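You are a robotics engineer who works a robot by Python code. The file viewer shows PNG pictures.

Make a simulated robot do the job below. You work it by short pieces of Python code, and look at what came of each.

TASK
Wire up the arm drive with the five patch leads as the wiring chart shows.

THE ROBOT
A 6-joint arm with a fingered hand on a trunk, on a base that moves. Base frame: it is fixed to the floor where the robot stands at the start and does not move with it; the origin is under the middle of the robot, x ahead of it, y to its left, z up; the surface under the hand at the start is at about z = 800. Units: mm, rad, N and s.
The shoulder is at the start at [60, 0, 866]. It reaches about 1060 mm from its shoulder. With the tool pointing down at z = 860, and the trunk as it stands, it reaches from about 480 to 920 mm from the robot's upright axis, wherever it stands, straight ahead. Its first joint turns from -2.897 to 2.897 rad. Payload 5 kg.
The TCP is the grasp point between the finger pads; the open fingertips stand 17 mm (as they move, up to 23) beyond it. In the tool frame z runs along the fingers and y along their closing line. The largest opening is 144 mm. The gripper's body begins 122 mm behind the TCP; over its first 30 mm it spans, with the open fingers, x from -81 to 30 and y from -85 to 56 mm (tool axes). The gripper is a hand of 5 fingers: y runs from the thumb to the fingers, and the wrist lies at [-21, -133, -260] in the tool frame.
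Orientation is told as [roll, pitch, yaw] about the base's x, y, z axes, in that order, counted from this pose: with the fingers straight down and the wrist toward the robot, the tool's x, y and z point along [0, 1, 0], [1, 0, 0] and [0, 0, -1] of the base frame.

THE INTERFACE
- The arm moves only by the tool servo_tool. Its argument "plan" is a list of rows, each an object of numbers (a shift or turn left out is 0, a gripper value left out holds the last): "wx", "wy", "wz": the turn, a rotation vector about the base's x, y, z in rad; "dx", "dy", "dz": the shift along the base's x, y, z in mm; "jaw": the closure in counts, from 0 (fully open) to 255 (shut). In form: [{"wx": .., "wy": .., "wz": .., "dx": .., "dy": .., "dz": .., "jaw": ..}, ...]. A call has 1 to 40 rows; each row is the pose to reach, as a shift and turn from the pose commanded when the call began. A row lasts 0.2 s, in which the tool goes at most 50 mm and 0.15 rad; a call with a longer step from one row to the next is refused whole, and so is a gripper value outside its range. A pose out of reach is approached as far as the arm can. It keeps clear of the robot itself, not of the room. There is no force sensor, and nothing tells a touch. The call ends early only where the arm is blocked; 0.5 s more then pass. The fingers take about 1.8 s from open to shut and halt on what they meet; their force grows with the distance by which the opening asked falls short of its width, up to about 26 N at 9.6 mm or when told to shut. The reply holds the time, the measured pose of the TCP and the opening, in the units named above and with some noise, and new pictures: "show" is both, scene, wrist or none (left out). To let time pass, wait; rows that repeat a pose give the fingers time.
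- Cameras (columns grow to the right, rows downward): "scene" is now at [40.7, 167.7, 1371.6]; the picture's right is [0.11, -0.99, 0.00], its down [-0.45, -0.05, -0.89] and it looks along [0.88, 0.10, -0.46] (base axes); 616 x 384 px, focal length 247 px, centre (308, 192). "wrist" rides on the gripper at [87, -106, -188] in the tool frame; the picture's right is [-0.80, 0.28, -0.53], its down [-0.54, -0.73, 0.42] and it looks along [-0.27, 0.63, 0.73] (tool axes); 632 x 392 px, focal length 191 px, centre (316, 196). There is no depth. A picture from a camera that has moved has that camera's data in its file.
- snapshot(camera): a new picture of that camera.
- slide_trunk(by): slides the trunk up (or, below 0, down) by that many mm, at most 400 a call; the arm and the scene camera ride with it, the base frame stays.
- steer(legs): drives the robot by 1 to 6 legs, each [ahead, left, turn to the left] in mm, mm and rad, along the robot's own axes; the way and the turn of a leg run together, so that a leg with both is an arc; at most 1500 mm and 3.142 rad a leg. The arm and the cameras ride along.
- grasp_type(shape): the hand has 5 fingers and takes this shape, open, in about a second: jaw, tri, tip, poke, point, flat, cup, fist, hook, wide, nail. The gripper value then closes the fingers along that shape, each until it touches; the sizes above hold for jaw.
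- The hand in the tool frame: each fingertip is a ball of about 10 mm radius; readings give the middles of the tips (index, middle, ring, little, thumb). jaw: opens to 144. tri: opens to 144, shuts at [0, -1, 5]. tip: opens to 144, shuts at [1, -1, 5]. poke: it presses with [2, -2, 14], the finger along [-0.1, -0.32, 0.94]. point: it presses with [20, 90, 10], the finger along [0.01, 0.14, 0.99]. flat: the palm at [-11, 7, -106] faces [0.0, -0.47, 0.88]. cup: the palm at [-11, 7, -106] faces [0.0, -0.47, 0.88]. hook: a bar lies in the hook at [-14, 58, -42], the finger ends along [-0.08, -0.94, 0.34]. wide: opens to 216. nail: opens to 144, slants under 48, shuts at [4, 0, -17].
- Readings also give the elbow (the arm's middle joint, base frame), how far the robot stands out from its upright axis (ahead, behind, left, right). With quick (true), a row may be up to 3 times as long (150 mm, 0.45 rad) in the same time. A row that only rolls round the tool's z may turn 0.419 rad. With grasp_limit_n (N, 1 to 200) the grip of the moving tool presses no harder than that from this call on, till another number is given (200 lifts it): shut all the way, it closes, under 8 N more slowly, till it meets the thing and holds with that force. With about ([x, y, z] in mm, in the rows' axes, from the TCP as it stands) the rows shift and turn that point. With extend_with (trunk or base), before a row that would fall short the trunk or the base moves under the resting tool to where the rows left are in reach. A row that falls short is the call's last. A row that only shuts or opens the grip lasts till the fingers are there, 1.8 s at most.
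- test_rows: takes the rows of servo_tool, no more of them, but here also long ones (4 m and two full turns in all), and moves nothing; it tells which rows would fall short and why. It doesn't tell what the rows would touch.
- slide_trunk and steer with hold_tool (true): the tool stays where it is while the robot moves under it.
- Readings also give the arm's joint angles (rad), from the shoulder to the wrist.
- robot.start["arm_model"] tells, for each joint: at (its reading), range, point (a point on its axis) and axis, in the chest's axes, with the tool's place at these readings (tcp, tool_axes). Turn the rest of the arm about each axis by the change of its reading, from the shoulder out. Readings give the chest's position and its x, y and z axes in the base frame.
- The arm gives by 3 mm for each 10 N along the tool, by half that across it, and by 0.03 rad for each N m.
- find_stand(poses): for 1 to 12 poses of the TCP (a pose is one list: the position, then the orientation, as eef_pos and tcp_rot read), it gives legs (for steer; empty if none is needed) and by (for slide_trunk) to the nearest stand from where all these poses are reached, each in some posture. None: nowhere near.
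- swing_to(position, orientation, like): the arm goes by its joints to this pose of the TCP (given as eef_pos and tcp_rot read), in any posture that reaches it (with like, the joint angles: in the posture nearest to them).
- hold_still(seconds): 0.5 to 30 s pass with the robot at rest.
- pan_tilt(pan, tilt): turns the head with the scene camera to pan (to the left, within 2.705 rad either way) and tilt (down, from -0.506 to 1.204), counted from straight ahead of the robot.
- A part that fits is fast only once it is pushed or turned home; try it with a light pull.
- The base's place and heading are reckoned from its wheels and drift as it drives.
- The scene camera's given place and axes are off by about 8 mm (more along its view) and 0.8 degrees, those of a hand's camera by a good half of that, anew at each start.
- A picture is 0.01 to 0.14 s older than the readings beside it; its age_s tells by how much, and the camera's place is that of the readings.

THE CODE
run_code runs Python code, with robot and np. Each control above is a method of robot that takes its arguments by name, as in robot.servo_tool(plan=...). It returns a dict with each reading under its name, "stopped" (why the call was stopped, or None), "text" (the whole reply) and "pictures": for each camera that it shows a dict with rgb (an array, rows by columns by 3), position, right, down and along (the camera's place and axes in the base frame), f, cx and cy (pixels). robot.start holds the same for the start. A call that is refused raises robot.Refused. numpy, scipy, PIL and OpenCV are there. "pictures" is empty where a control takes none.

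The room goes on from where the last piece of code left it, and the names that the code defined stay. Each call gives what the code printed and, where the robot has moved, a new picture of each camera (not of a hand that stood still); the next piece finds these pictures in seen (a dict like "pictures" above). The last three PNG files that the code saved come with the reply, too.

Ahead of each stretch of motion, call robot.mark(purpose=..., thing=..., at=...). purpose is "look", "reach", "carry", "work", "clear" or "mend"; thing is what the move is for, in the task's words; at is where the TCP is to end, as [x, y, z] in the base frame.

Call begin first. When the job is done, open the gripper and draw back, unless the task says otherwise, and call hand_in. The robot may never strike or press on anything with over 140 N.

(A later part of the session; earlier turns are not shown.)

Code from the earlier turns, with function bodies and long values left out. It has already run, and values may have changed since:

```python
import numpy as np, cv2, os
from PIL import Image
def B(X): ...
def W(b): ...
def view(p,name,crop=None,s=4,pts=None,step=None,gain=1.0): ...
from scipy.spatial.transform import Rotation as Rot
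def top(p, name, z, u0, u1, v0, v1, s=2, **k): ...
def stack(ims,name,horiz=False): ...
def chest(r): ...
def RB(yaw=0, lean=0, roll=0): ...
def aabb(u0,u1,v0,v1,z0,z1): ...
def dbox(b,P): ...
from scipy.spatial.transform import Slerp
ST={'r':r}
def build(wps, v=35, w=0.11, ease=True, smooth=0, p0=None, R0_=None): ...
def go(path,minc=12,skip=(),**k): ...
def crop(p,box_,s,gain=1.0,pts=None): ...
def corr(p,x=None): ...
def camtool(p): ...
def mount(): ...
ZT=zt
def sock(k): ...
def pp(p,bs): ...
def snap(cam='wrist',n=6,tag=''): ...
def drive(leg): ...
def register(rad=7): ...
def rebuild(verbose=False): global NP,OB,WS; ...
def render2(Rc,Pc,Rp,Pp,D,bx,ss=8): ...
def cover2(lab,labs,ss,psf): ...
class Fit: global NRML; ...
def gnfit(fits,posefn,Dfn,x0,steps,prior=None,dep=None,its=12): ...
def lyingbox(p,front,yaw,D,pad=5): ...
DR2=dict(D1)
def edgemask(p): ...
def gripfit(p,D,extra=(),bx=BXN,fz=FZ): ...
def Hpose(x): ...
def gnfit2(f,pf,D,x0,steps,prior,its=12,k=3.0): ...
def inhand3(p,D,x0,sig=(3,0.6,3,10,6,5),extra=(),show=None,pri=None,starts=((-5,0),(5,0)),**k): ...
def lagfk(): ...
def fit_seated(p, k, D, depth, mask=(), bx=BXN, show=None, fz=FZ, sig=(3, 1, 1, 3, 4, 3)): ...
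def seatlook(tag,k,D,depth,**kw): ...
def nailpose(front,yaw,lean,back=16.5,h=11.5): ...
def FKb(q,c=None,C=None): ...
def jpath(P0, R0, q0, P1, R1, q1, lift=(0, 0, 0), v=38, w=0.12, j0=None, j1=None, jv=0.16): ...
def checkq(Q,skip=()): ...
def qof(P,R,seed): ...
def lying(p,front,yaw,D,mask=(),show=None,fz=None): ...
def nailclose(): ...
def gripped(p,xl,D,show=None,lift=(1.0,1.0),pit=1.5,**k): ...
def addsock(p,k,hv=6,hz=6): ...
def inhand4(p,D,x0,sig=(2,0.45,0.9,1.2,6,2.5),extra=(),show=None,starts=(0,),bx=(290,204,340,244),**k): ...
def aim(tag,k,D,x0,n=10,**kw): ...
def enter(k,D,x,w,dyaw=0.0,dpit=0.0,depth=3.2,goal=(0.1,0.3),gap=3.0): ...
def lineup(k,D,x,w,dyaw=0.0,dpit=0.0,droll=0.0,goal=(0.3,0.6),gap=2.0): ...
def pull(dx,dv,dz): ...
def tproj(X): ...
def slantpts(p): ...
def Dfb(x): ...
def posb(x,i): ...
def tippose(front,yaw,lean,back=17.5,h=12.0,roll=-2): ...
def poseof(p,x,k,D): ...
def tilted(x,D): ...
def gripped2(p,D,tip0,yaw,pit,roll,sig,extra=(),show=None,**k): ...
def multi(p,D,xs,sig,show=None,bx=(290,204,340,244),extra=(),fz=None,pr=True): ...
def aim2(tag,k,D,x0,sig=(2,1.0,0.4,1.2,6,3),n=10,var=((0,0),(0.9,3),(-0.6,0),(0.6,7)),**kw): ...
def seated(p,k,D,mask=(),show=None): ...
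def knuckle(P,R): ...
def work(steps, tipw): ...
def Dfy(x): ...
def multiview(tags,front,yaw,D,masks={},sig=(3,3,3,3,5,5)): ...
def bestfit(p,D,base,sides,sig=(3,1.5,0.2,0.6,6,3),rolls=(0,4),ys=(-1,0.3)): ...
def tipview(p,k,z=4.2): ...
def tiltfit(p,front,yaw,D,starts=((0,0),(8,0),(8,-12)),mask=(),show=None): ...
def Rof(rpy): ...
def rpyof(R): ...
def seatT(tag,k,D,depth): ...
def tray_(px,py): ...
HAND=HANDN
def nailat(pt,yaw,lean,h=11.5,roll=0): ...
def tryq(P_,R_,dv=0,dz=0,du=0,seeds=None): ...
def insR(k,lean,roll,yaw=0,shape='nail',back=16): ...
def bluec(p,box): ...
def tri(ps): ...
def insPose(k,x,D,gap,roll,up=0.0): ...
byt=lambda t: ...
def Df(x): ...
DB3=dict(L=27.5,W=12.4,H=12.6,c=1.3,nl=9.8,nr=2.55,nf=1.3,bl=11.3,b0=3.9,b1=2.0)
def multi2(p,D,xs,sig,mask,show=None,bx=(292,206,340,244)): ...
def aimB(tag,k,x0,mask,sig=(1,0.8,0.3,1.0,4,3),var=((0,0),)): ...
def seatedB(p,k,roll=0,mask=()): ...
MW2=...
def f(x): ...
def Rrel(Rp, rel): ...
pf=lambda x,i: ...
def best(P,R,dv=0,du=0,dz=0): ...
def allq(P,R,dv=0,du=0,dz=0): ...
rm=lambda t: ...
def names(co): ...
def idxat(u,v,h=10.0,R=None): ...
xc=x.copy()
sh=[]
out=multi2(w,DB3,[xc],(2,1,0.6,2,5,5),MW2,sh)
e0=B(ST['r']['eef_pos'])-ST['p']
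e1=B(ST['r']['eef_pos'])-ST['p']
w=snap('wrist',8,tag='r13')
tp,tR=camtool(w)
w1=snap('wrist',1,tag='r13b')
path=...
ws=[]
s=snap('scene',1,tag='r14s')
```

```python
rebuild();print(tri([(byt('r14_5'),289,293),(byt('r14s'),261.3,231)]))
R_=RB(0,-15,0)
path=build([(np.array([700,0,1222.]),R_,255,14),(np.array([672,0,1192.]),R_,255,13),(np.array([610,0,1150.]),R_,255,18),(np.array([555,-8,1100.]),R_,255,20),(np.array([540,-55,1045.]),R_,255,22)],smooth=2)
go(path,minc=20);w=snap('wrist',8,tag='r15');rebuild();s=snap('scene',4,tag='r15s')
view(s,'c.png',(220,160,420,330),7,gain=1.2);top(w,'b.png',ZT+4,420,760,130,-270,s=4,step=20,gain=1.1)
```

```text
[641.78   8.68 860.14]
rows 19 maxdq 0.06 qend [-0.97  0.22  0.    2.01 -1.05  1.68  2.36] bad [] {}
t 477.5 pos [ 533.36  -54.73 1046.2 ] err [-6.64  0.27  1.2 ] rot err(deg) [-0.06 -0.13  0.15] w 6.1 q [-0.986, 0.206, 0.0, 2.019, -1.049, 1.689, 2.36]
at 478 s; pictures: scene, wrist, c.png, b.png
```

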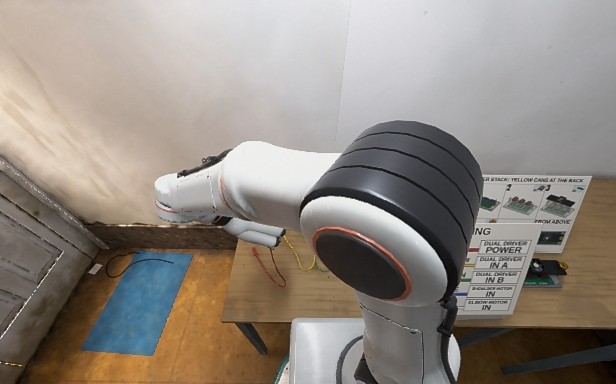

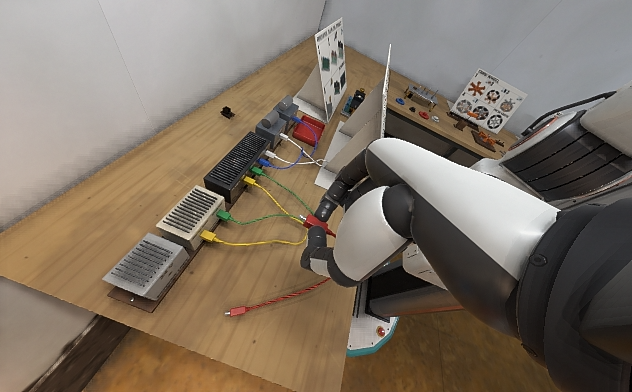

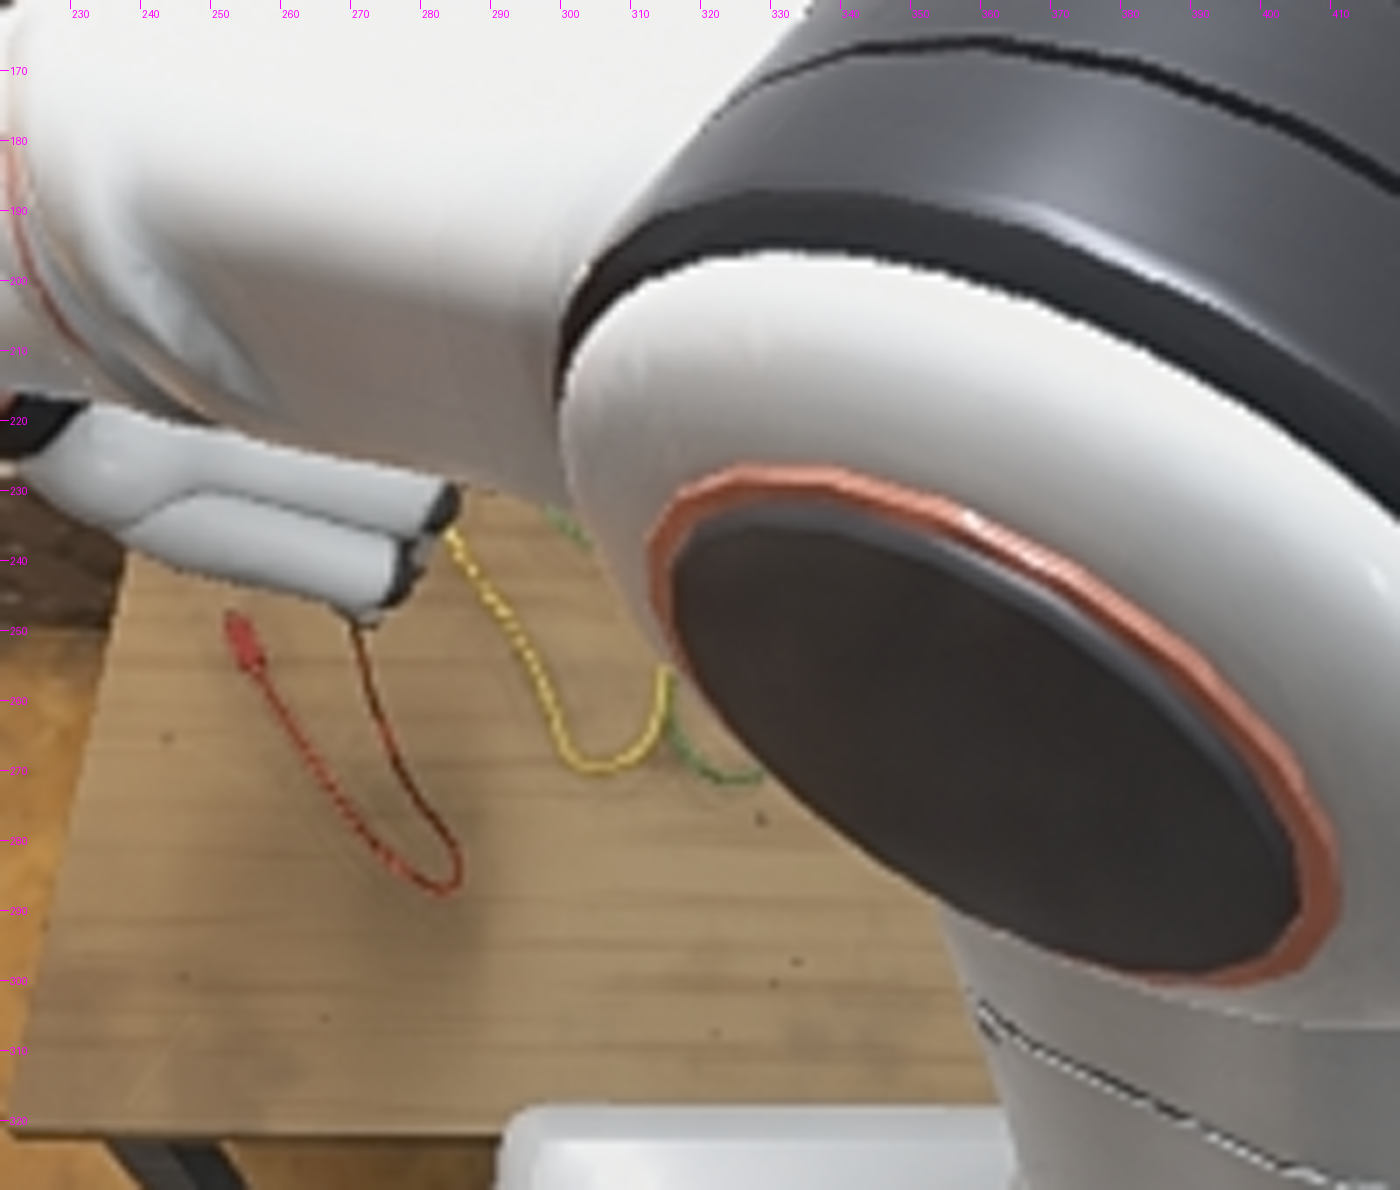

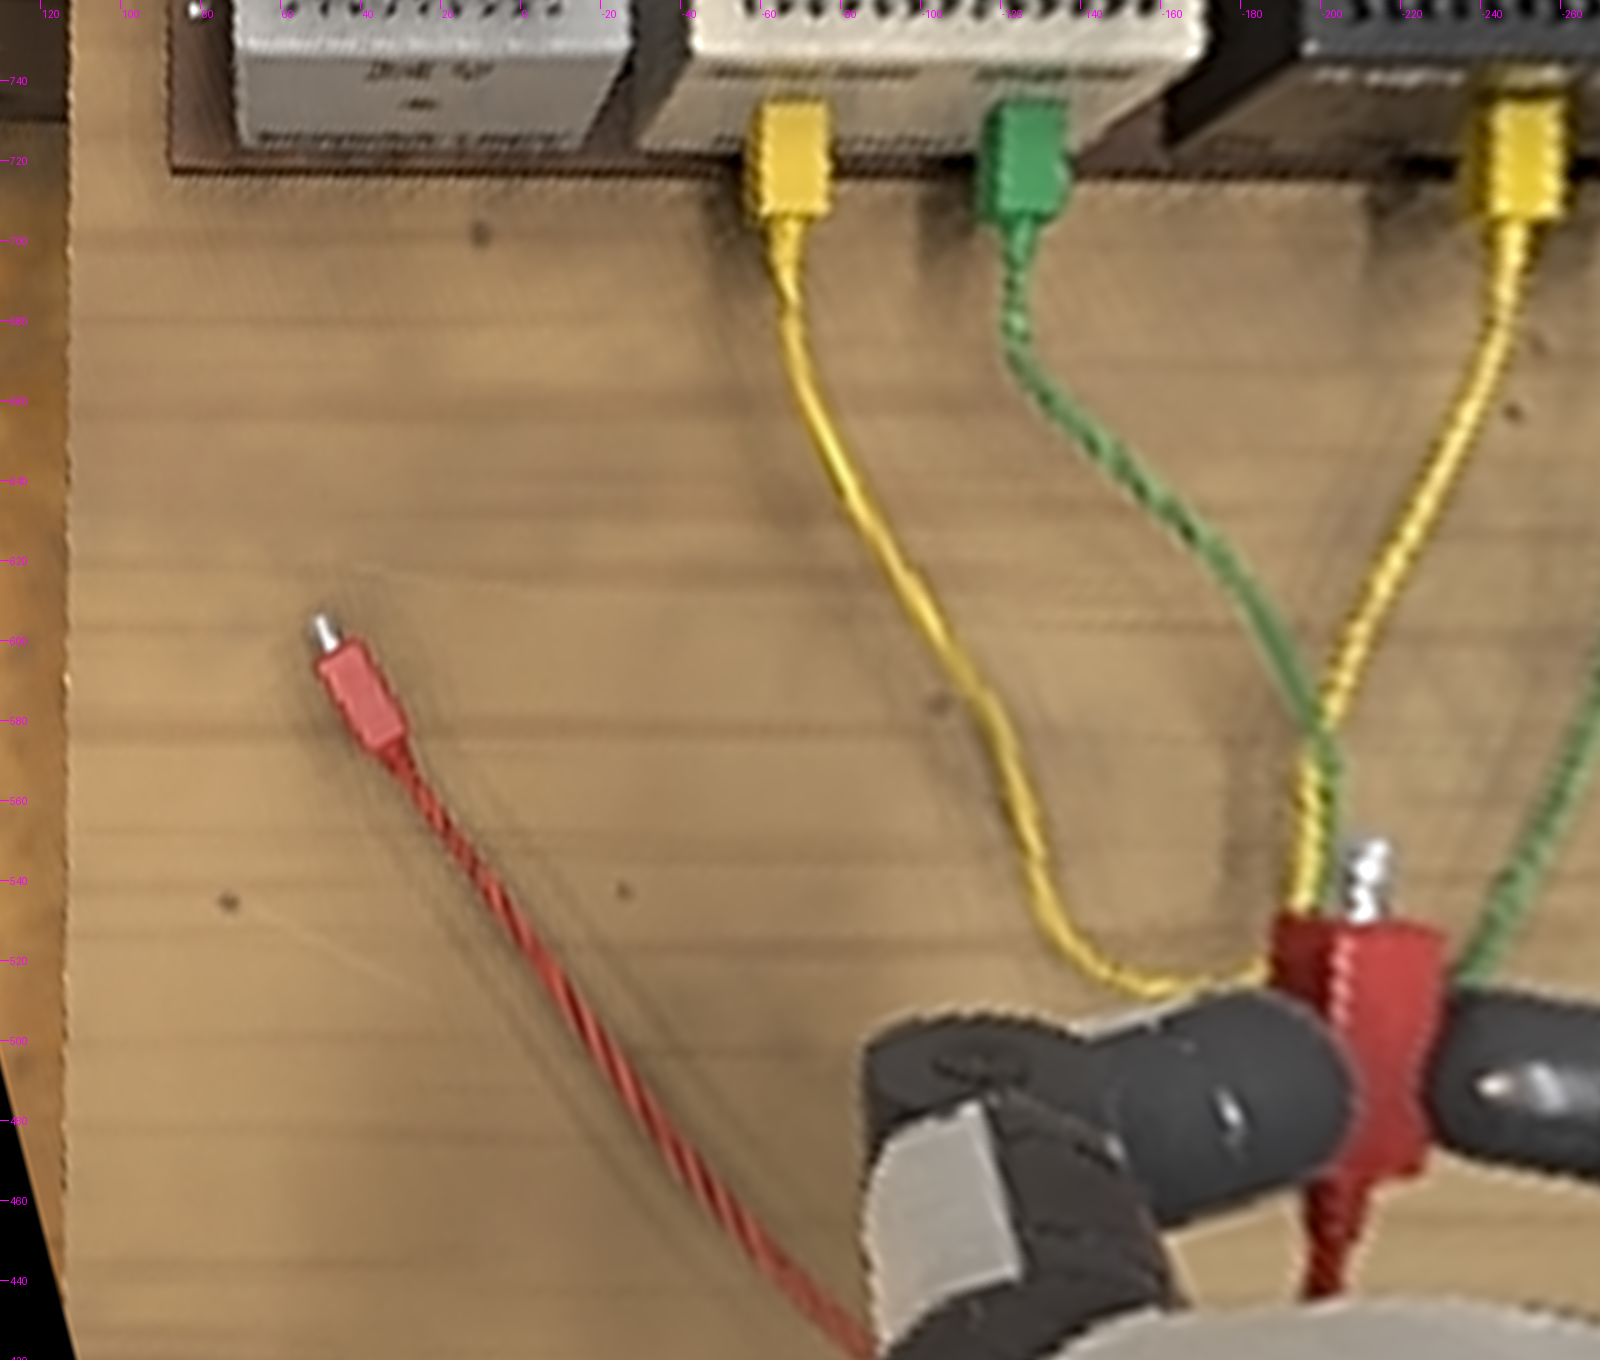

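```python
w=byt('r15');sh=[];print(ST['r']['fingertips'])
out=multi2(w,DB3,[xc,xc+[0,0,1,3,0,0]],(2,1,0.6,3,5,5),MW2,sh);x=out[0][1]
stack(sh+[stack([crop(byt(t),(292,205,342,245),12,1.4) for t in ('r11','r13','r15')],'b.png',True) or Image.open('b.png')],'a.png')
c,C=chest(ST['r'])
for rl in (-6,-3,0,4):
    P_,R_=insPose('POWER',x,DB3,8,rl);print(rl,P_,best(P_,R_))
    # finger clearance to the seated neighbours
    S_=np.array([P_+R_@np.array(a) for a,b in HAND]+[P_+R_@np.array(a) for a in (ST['r']['fingertips'][0],ST['r']['fingertips'][4])]);rad=np.array([b for a,b in HAND]+[10,10])
    for k in ('INA','cE'):
        for du in (0,17):
            b=aabb(sock(k)[0]-38,sock(k)[0],sock(k)[1]+7.7,sock(k)[1]-7.7,sock(k)[2]-5.5,sock(k)[2]+7.5);d=dbox(b,S_+[du,0,0])-rad;print('  ',k,du,np.round(d.min(),1),d.argmin(),end='')
    print()
```

```text
[[4.9, 13.1, -14.7], [-12.0, -3.9, -83.1], [-35.6, -6.0, -93.0], [-53.7, -7.0, -101.0], [4.2, -14.8, -18.3]]
[  8.98  -0.15 -12.65  -8.96   0.82   5.39] rob 1.556 tip [31.5   0.17 -9.1 ]
[  8.67   0.29 -12.04  -8.44   0.72   5.16] rob 1.558 tip [31.22  0.58 -8.69]
-6 [ 681.25 -183.    828.79] ([-0.58, 0.76, 0.0, 1.86, -1.17, 1.24, 2.47], [(25, 'dev', 'hand'), (157, 'motE', 'hand'), (160, 'foot', 'hand')])
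   INA 0 9.8 14   INA 17 5.3 7   cE 0 0.3 13   cE 17 0.1 13
-3 [ 681.26 -182.28  828.72] ([-0.56, 0.73, 0.0, 1.89, -1.13, 1.17, 2.48], [(25, 'dev', 'hand'), (153, 'motE', 'hand'), (158, 'foot', 'hand')])
   INA 0 9.7 14   INA 17 3.5 7   cE 0 1.5 13   cE 17 1.4 13
0 [ 681.26 -181.55  828.68] ([-0.54, 0.7, 0.0, 1.92, -1.1, 1.11, 2.48], [(25, 'dev', 'hand'), (149, 'motE', 'hand'), (156, 'foot', 'hand')])
   INA 0 9.6 14   INA 17 1.8 7   cE 0 3.2 13   cE 17 3.1 13
4 [ 681.27 -180.58  828.7 ] ([-0.51, 0.67, 0.0, 1.96, -1.05, 1.02, 2.48], [(25, 'dev', 'hand'), (145, 'motE', 'hand'), (154, 'foot', 'hand')])
   INA 0 6.9 9   INA 17 -0.5 7   cE 0 6.0 13   cE 17 5.9 13
at 478 s; pictures: b.png, a.png
```

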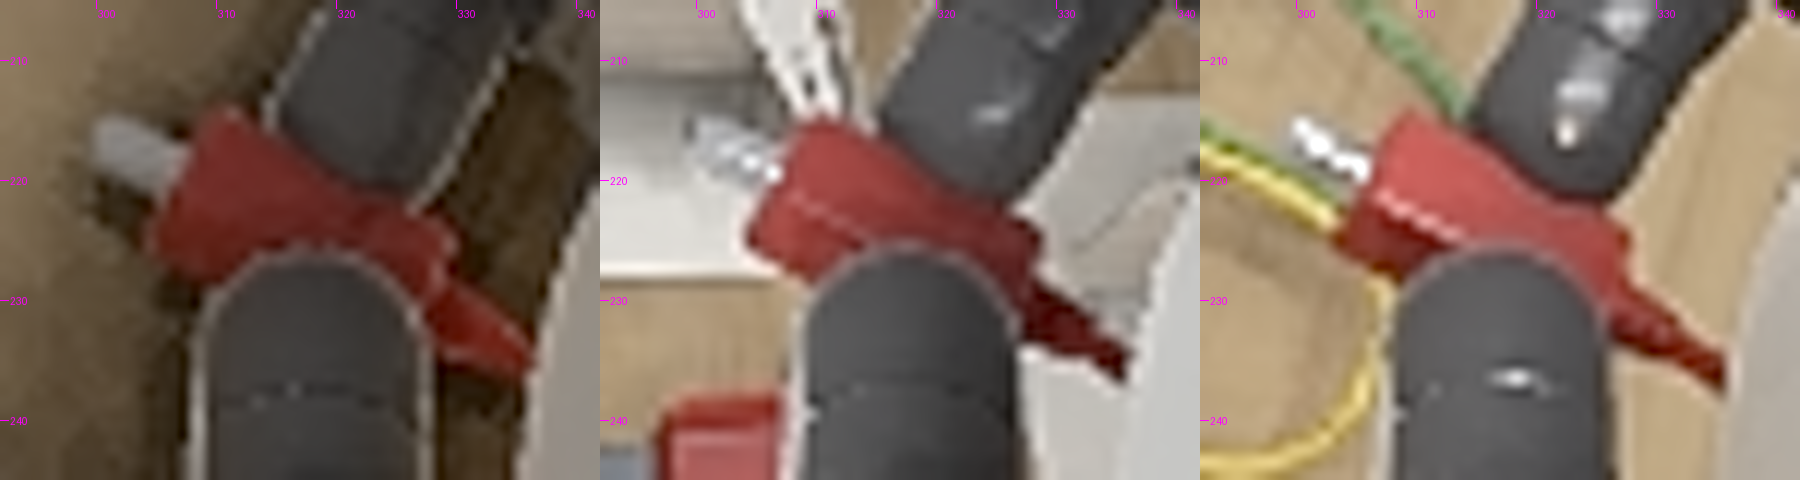

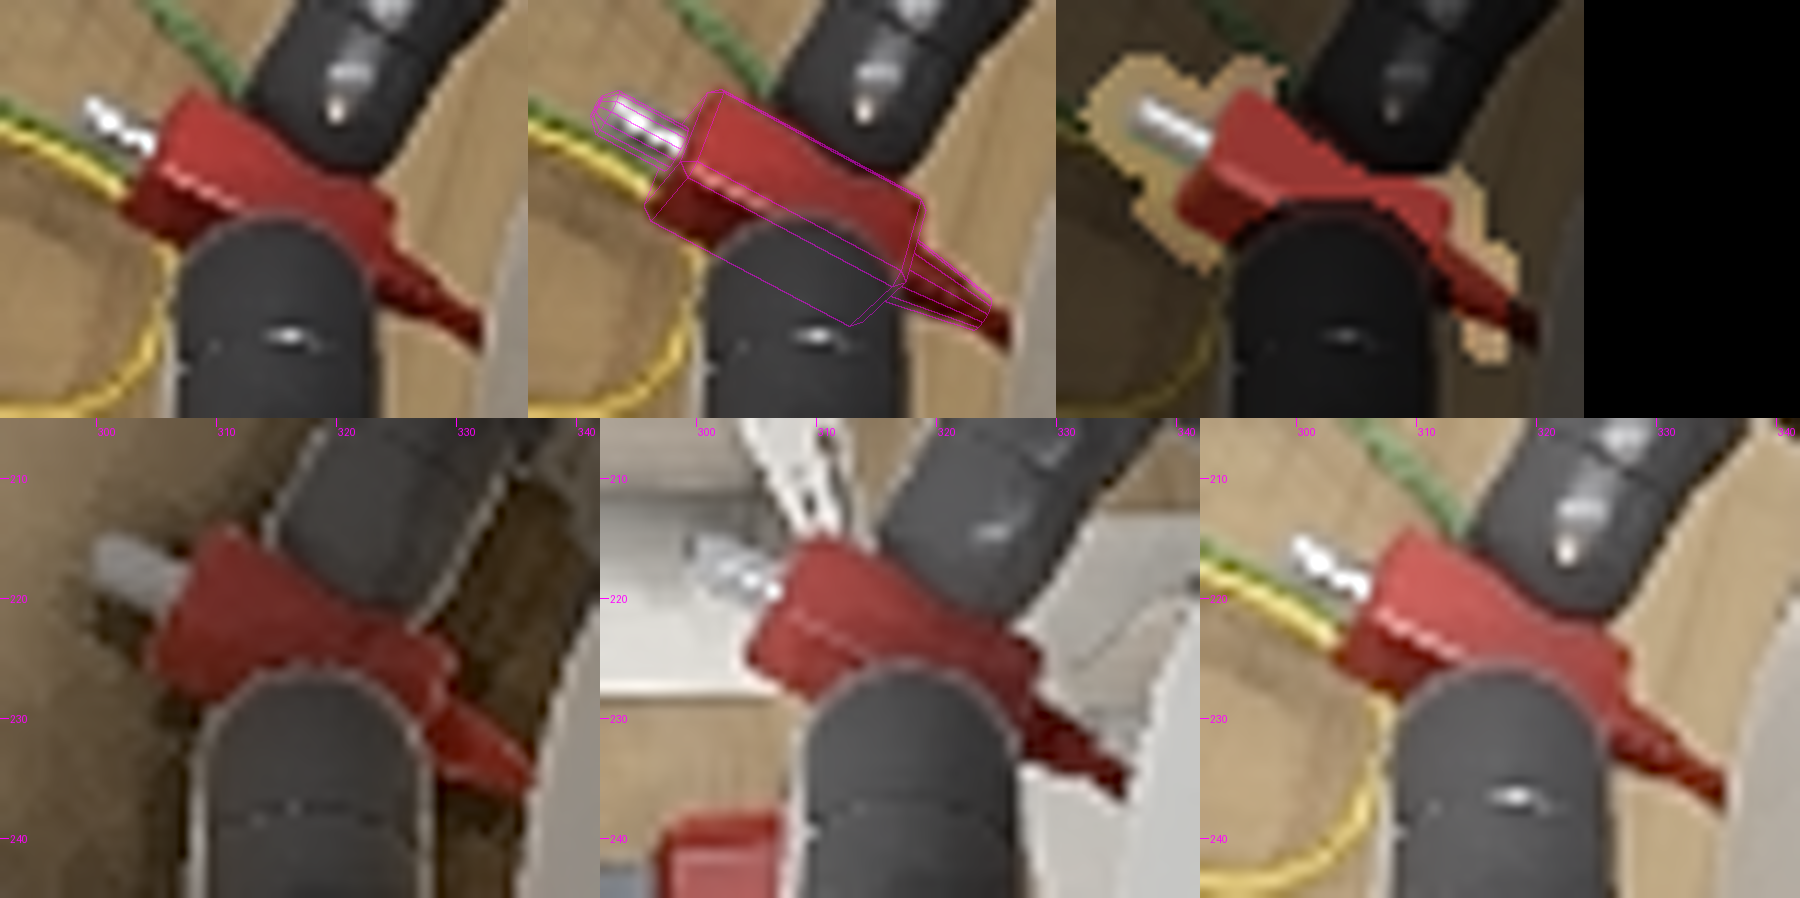

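```python
xc=np.array([8.8,0.1,-12.4,-9.2,1.0,5.2]);Pi,Ri=insPose('POWER',xc,DB3,8,-1);Pi=Pi-np.array([-5.5,1.2,0.5]);print(Pi)
Rm=Slerp([0,1],Rot.from_matrix([ST['R'],Ri]));rm=lambda t:Rm(t).as_matrix()
path=build([(np.array([570,-135,965.]),rm(0.4),255,30),(np.array([650,-178,890.]),rm(0.9),255,30),(Pi+[-8,0,22],Ri,255,18),(Pi+[0,0,4],Ri,255,8)],smooth=1)
go(path,minc=15)
w,x=aimB('r16','POWER',xc,MW2,sig=(1,0.8,0.4,2,3,3));view(w,'b.png',(180,120,420,340),7,gain=1.2)
```

```text
[ 686.96 -182.76  828.43]
rows 15 maxdq 0.08 qend [-0.54  0.71  0.    1.9  -1.11  1.13  2.47] bad [] {'dev': (20, 'hand', 14)}
t 481.7 pos [ 679.31 -182.39  833.7 ] err [-7.65  0.37  1.27] rot err(deg) [ 0.08 -0.1  -0.13] w 5.9 q [-0.55, 0.695, 0.0, 1.922, -1.11, 1.129, 2.484]
rot [ 0.06 -0.1  -0.23] w 5.9 [4.5, 14.1, -14.8] [4.2, -14.8, -18.3]
[  9.13   0.11 -12.38  -9.52   0.71   5.75] rob 1.405 tip [31.62  0.39 -8.61]
tip-sock [-9.66  1.86  4.81] yaw -0.3 up -0.2 roll 4.8 TCP-sock [-39.48   1.83  -8.79] lag [-7.47  2.75  0.35]
at 482 s; pictures: scene, wrist, a.png, b.png
```

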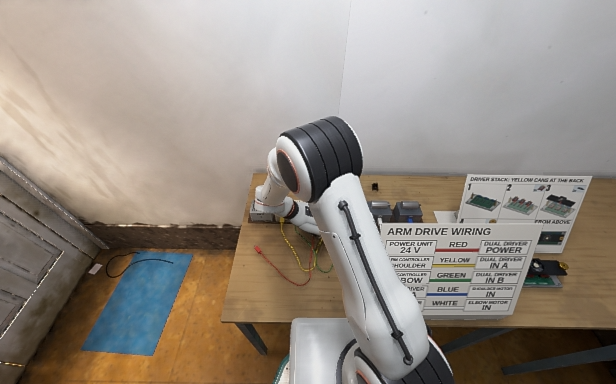

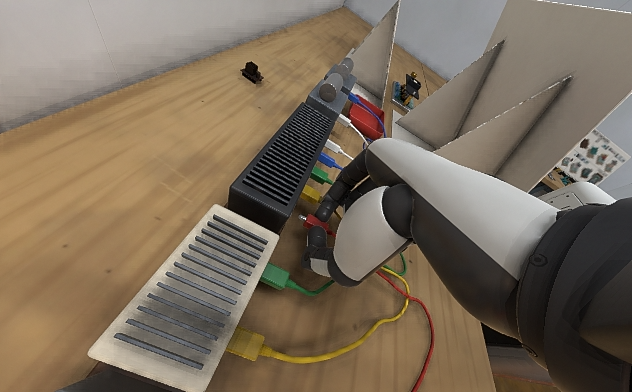

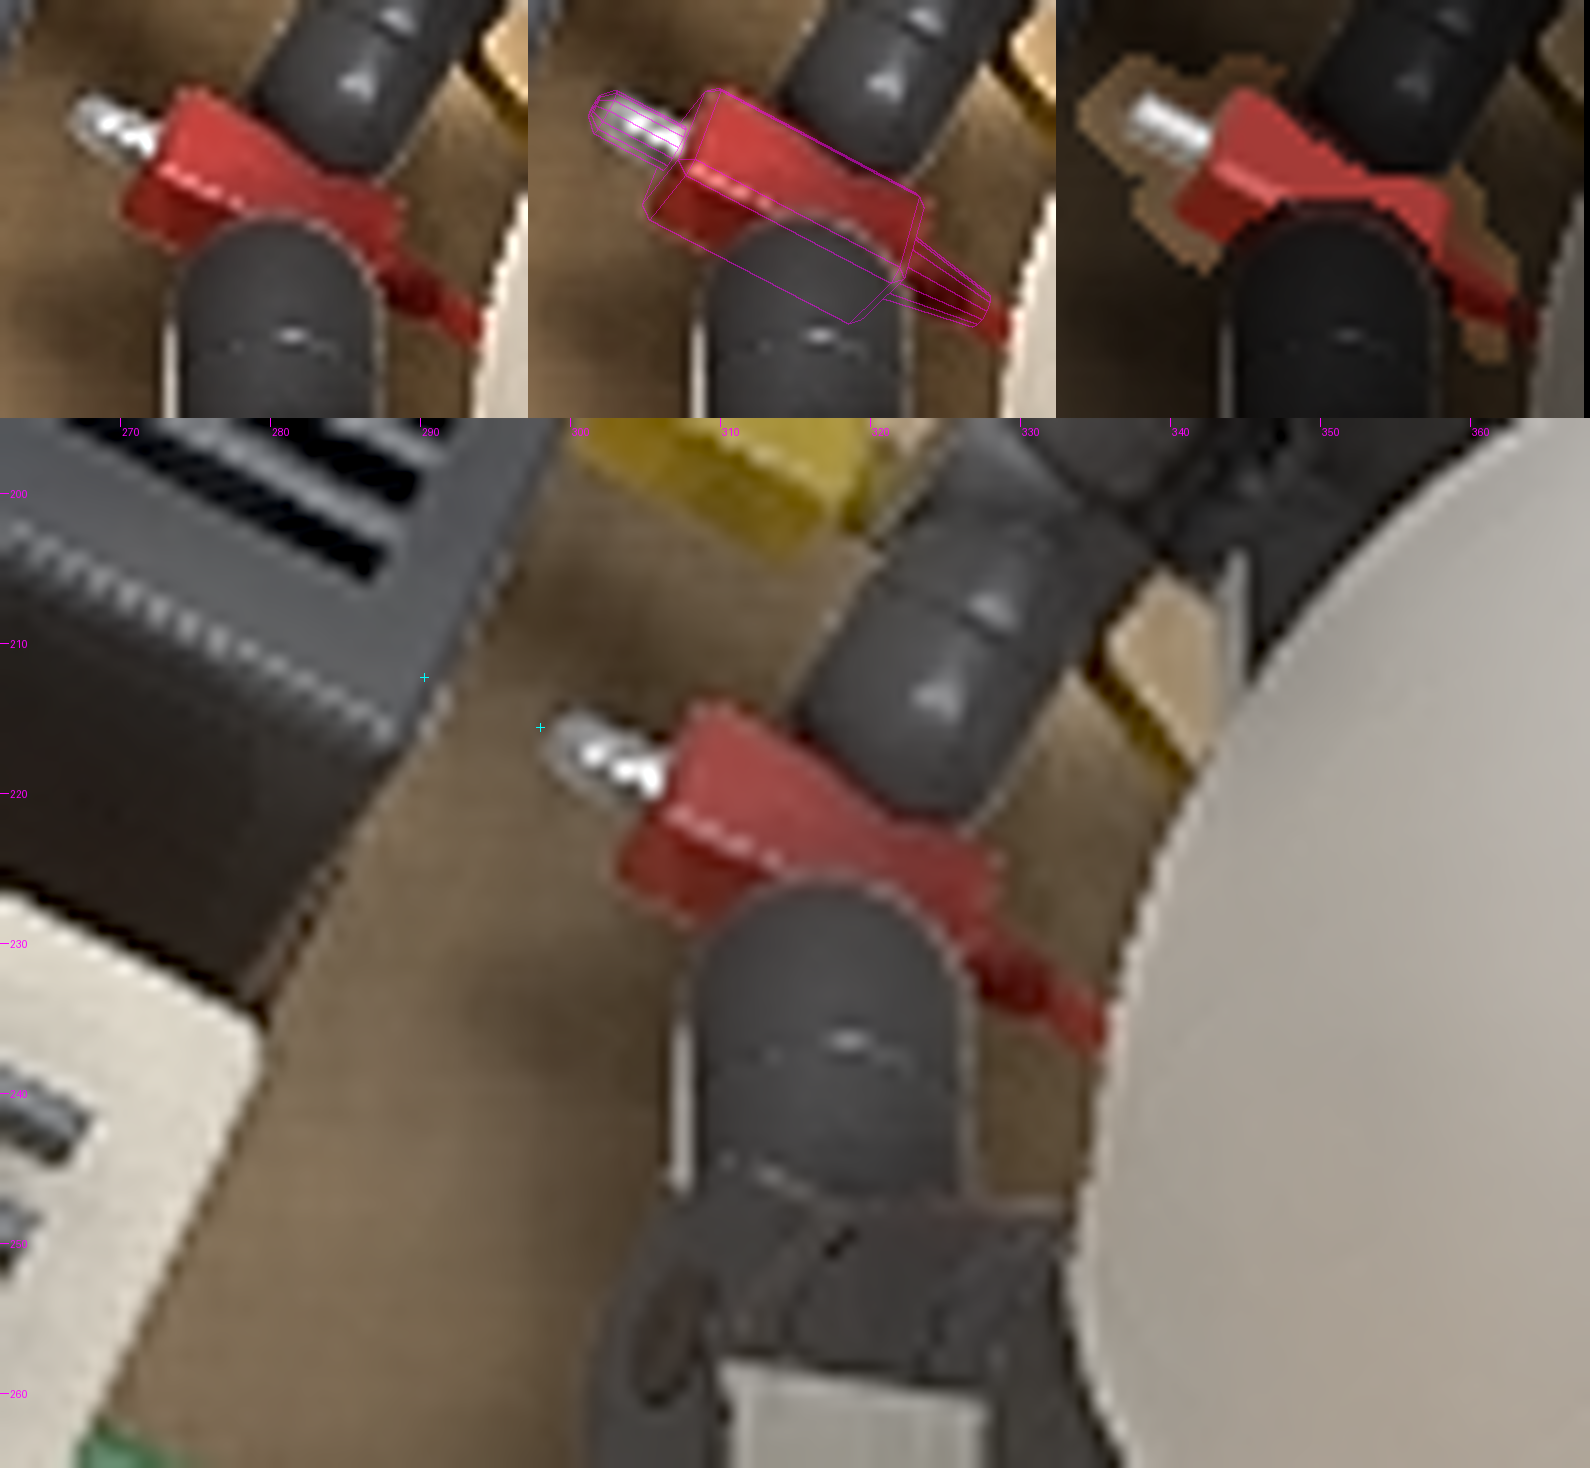

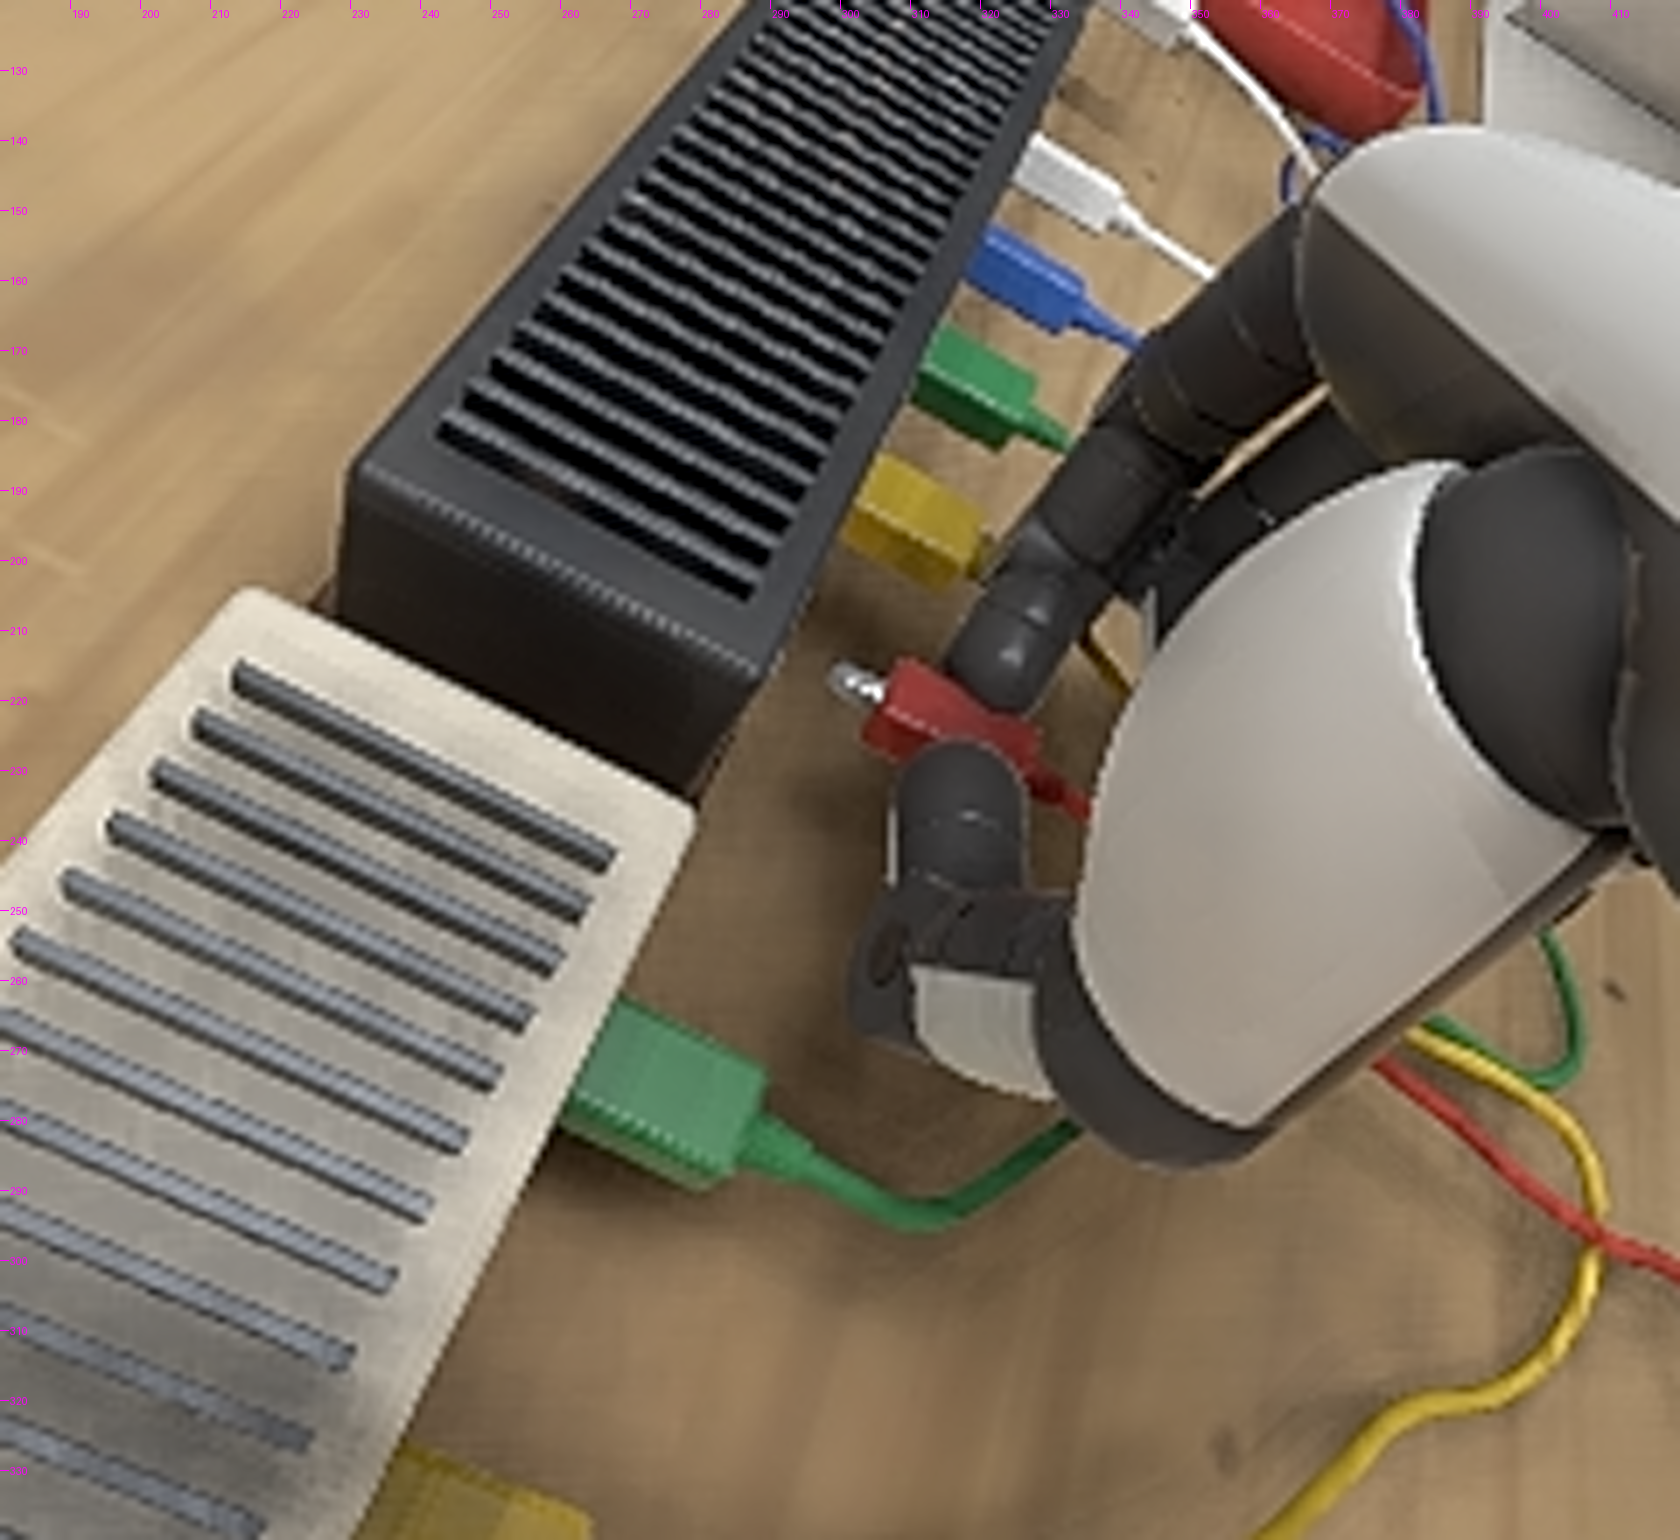

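```python
for k in ('INA','INB','cE'):
    try: seated(w,k)
    except Exception as e: print(k,e)
seatedB(w,'OUTA',22);seatedB(w,'OUTB',23)
robot.mark(purpose='work',thing='red plug into DUAL DRIVER POWER',at=W(ST['p']+[19,0,-4]).tolist())
lineup('POWER',DB3,x,w,goal=(0.4,1.3),gap=2.5)
w,x=aimB('r17','POWER',x,MW2,sig=(1,0.8,0.4,1.5,3,3))
```

```text
INA seated() missing 1 required positional argument: 'D'
INB seated() missing 1 required positional argument: 'D'
cE seated() missing 1 required positional argument: 'D'
r16 OUTA front-sock [-0.5   0.93  0.77] down,yaw,roll [-1.26  0.25 23.06] rob 1.04
r16 OUTB front-sock [-1.04  0.81  0.74] down,yaw,roll [-0.01 -0.62 26.94] rob 1.13
t 483.0 pos [ 682.49 -183.73  830.3 ] err [-11.63   0.48   1.38] rot err(deg) [-0.6  -0.22 -0.36] w 6.1 q [-0.545, 0.714, 0.0, 1.899, -1.119, 1.143, 2.478]
rot [-0.55 -0.2  -0.49] w 6.1 [4.8, 12.6, -15.8] [4.2, -14.8, -18.3]
[  8.88  -0.16 -12.28  -9.54   0.6    7.36] rob 1.330 tip [31.37  0.08 -8.5 ]
tip-sock [-5.23  0.43  2.42] yaw -0.5 up -0.1 roll 5.8 TCP-sock [-34.8    0.08 -11.08] lag [-9.94  2.45  1.56]
at 483 s; pictures: scene, wrist, a.png
```

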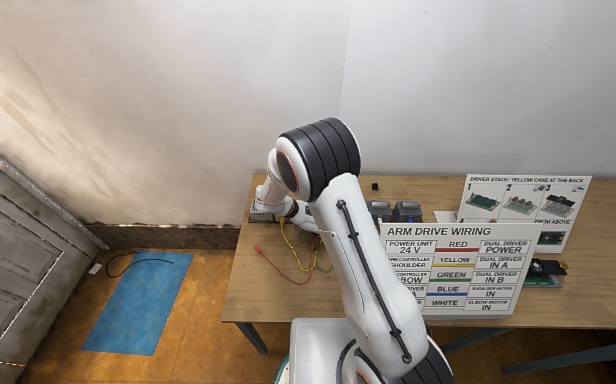

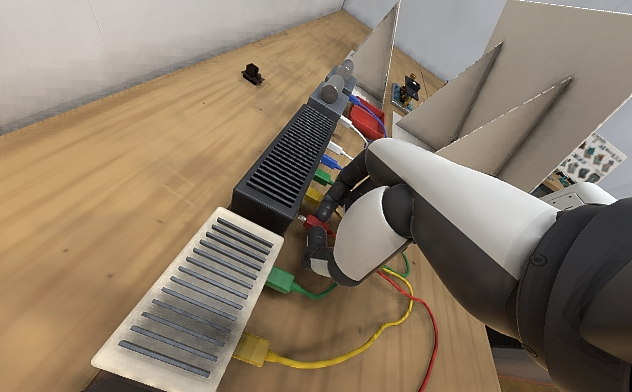

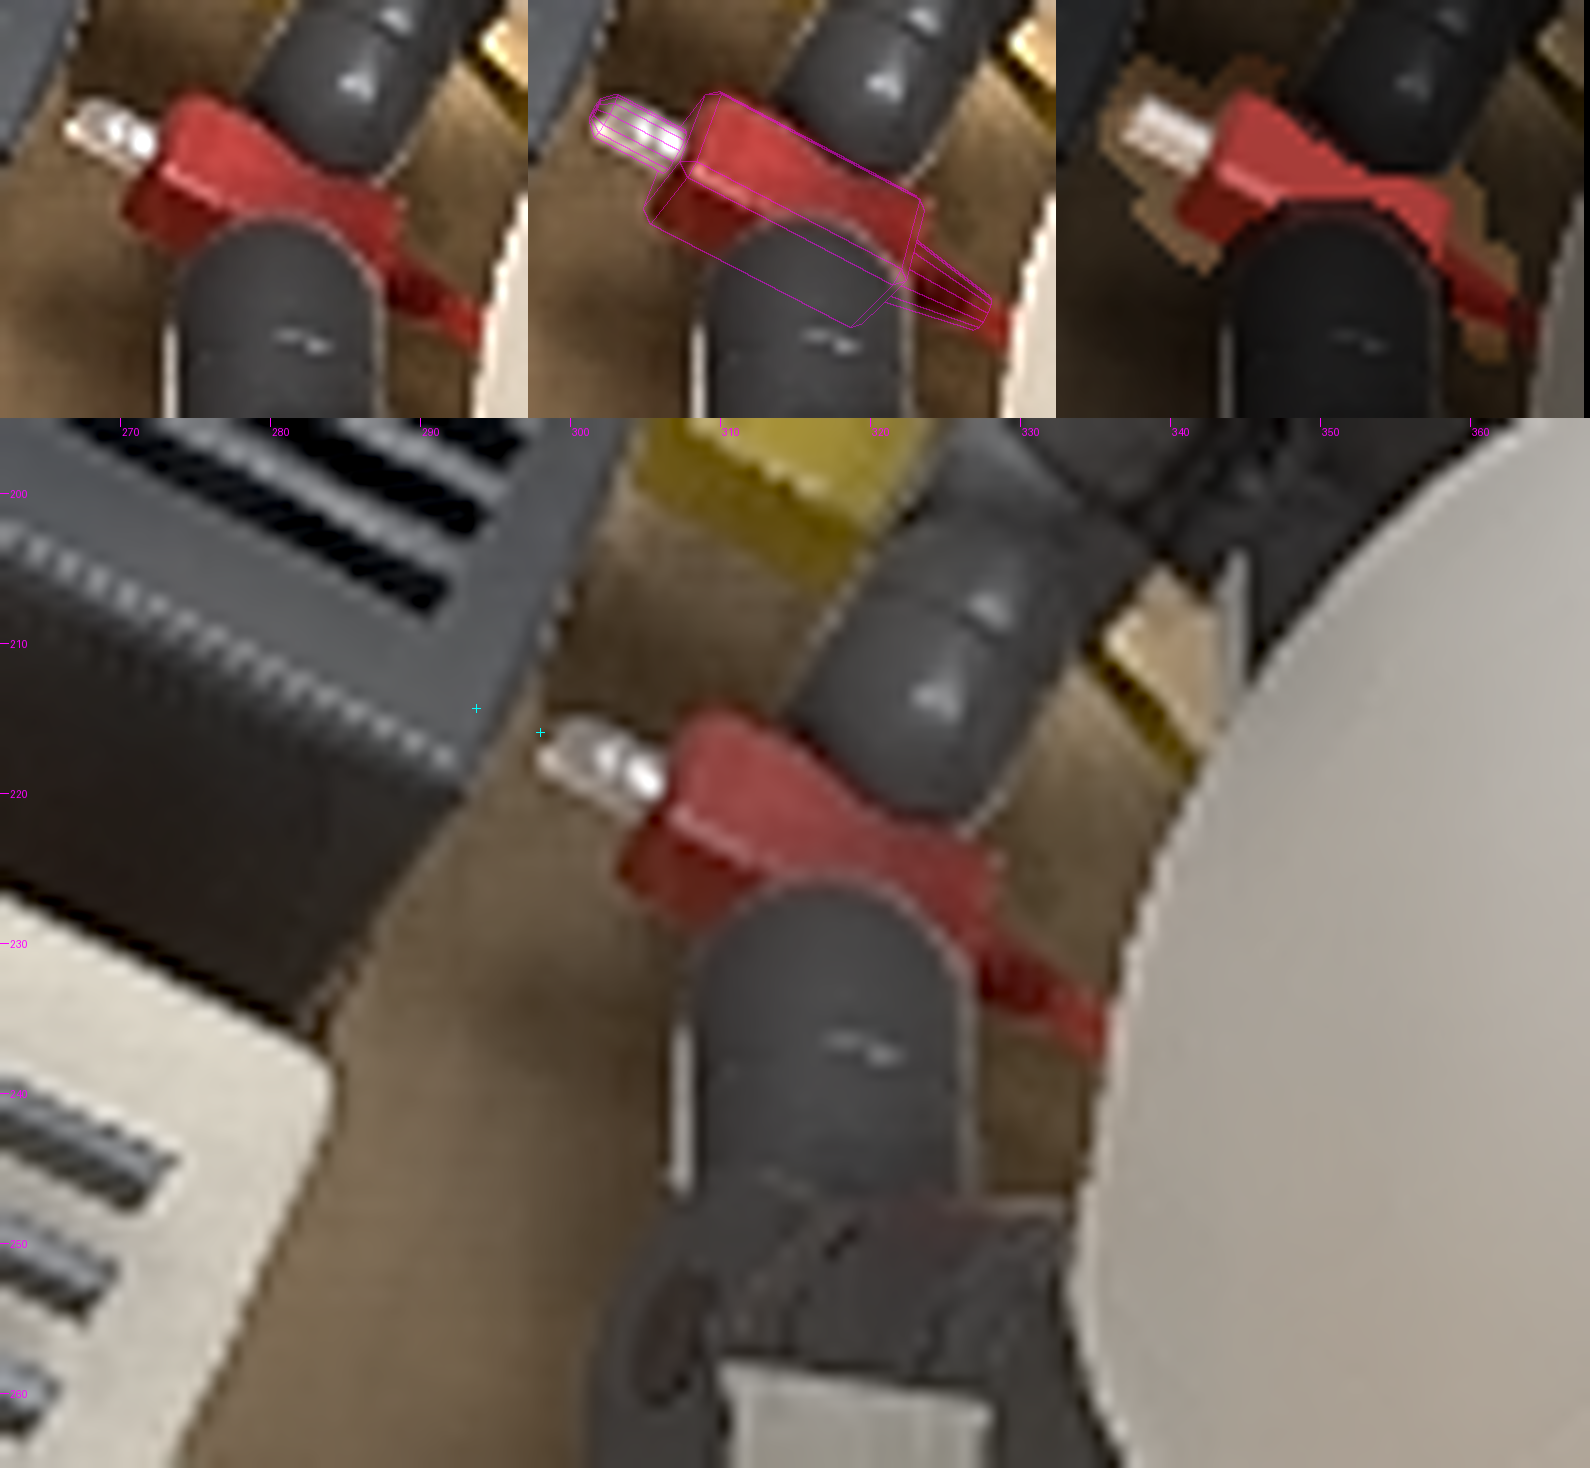

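```python
Rc,Pc=mount();print(Pc,np.round(Rc,3));q_=corr(w);f_=q_['f'];print(f_,q_['cx'],q_['cy'])
def backx(uv,x0):
    d=Rc@np.array([(uv[0]-q_['cx'])/f_,(uv[1]-q_['cy'])/f_,1]);t=(x0-Pc[0])/d[0];return Pc+t*d,t
for uv in ((323.5,214.5),(327,207),(331,200),(338,189),(346,178),(356,163)):
    print(uv,[np.round(backx(uv,x0)[0]).tolist() for x0 in (4.5,6,8)])
tp,tR=camtool(w);k='INA';S=sock(k)
cn=np.array([S+[a,b,d] for a in(0,-26) for b in(-7.6,7.6) for d in(-5.4,7.4)]);print(np.round((cn-tp)@tR,1))
s=snap('scene',10,tag='r17s');view(s,'c.png',(270,185,350,260),18,gain=1.4)
stack([crop(byt('r16'),(290,150,380,235),11,1.5),crop(w,(290,150,380,235),11,1.5,pts=pp(w,cn))],'b.png',True)
for k in ('INA','INB','cE'): seated(byt('r16'),k,DR2);seated(w,k,DR2)
```

```text
[  87.9  -118.72 -195.4 ] [[-0.79 -0.55 -0.27]
 [ 0.29 -0.72  0.63]
 [-0.54  0.42  0.73]]
191.2 316.0 196.0
(323.5, 214.5) [[4.0, 16.0, -17.0], [6.0, 14.0, -20.0], [8.0, 11.0, -25.0]]
(327, 207) [[4.0, 27.0, -20.0], [6.0, 25.0, -23.0], [8.0, 21.0, -27.0]]
(331, 200) [[4.0, 37.0, -25.0], [6.0, 34.0, -28.0], [8.0, 30.0, -32.0]]
(338, 189) [[4.0, 51.0, -34.0], [6.0, 48.0, -37.0], [8.0, 43.0, -41.0]]
(346, 178) [[4.0, 63.0, -46.0], [6.0, 60.0, -49.0], [8.0, 55.0, -53.0]]
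(356, 163) [[4.0, 81.0, -61.0], [6.0, 78.0, -63.0], [8.0, 73.0, -67.0]]
[[ 34.7  48.    1.3]
 [ 36.8  48.3 -11.3]
 [ 34.8  32.8   0.9]
 [ 36.9  33.1 -11.7]
 [  9.   47.9  -3. ]
 [ 11.1  48.2 -15.6]
 [  9.1  32.7  -3.4]
 [ 11.2  33.  -16. ]]
r16 INA front-sock [-0.04  0.56 -0.08] down,yaw,roll [0.28 0.97 0.97] rob 1.25
r17 INA front-sock [ 1.2   0.7  -0.13] down,yaw,roll [ 1.49 -1.49  1.38] rob 1.35
r16 INB front-sock [ 0.32  0.   -0.17] down,yaw,roll [ 0.53 -1.7   2.11] rob 1.12
r17 INB front-sock [ 0.31  0.48 -0.09] down,yaw,roll [-0.28  0.31  2.67] rob 1.37
r16 cE front-sock [0.05 0.49 0.2 ] down,yaw,roll [ 2.41 -0.73 -2.12] rob 0.86
r17 cE front-sock [0.23 0.03 0.07] down,yaw,roll [ 2.55 -0.98 -4.7 ] rob 0.84
at 483 s; pictures: c.png, b.png
```

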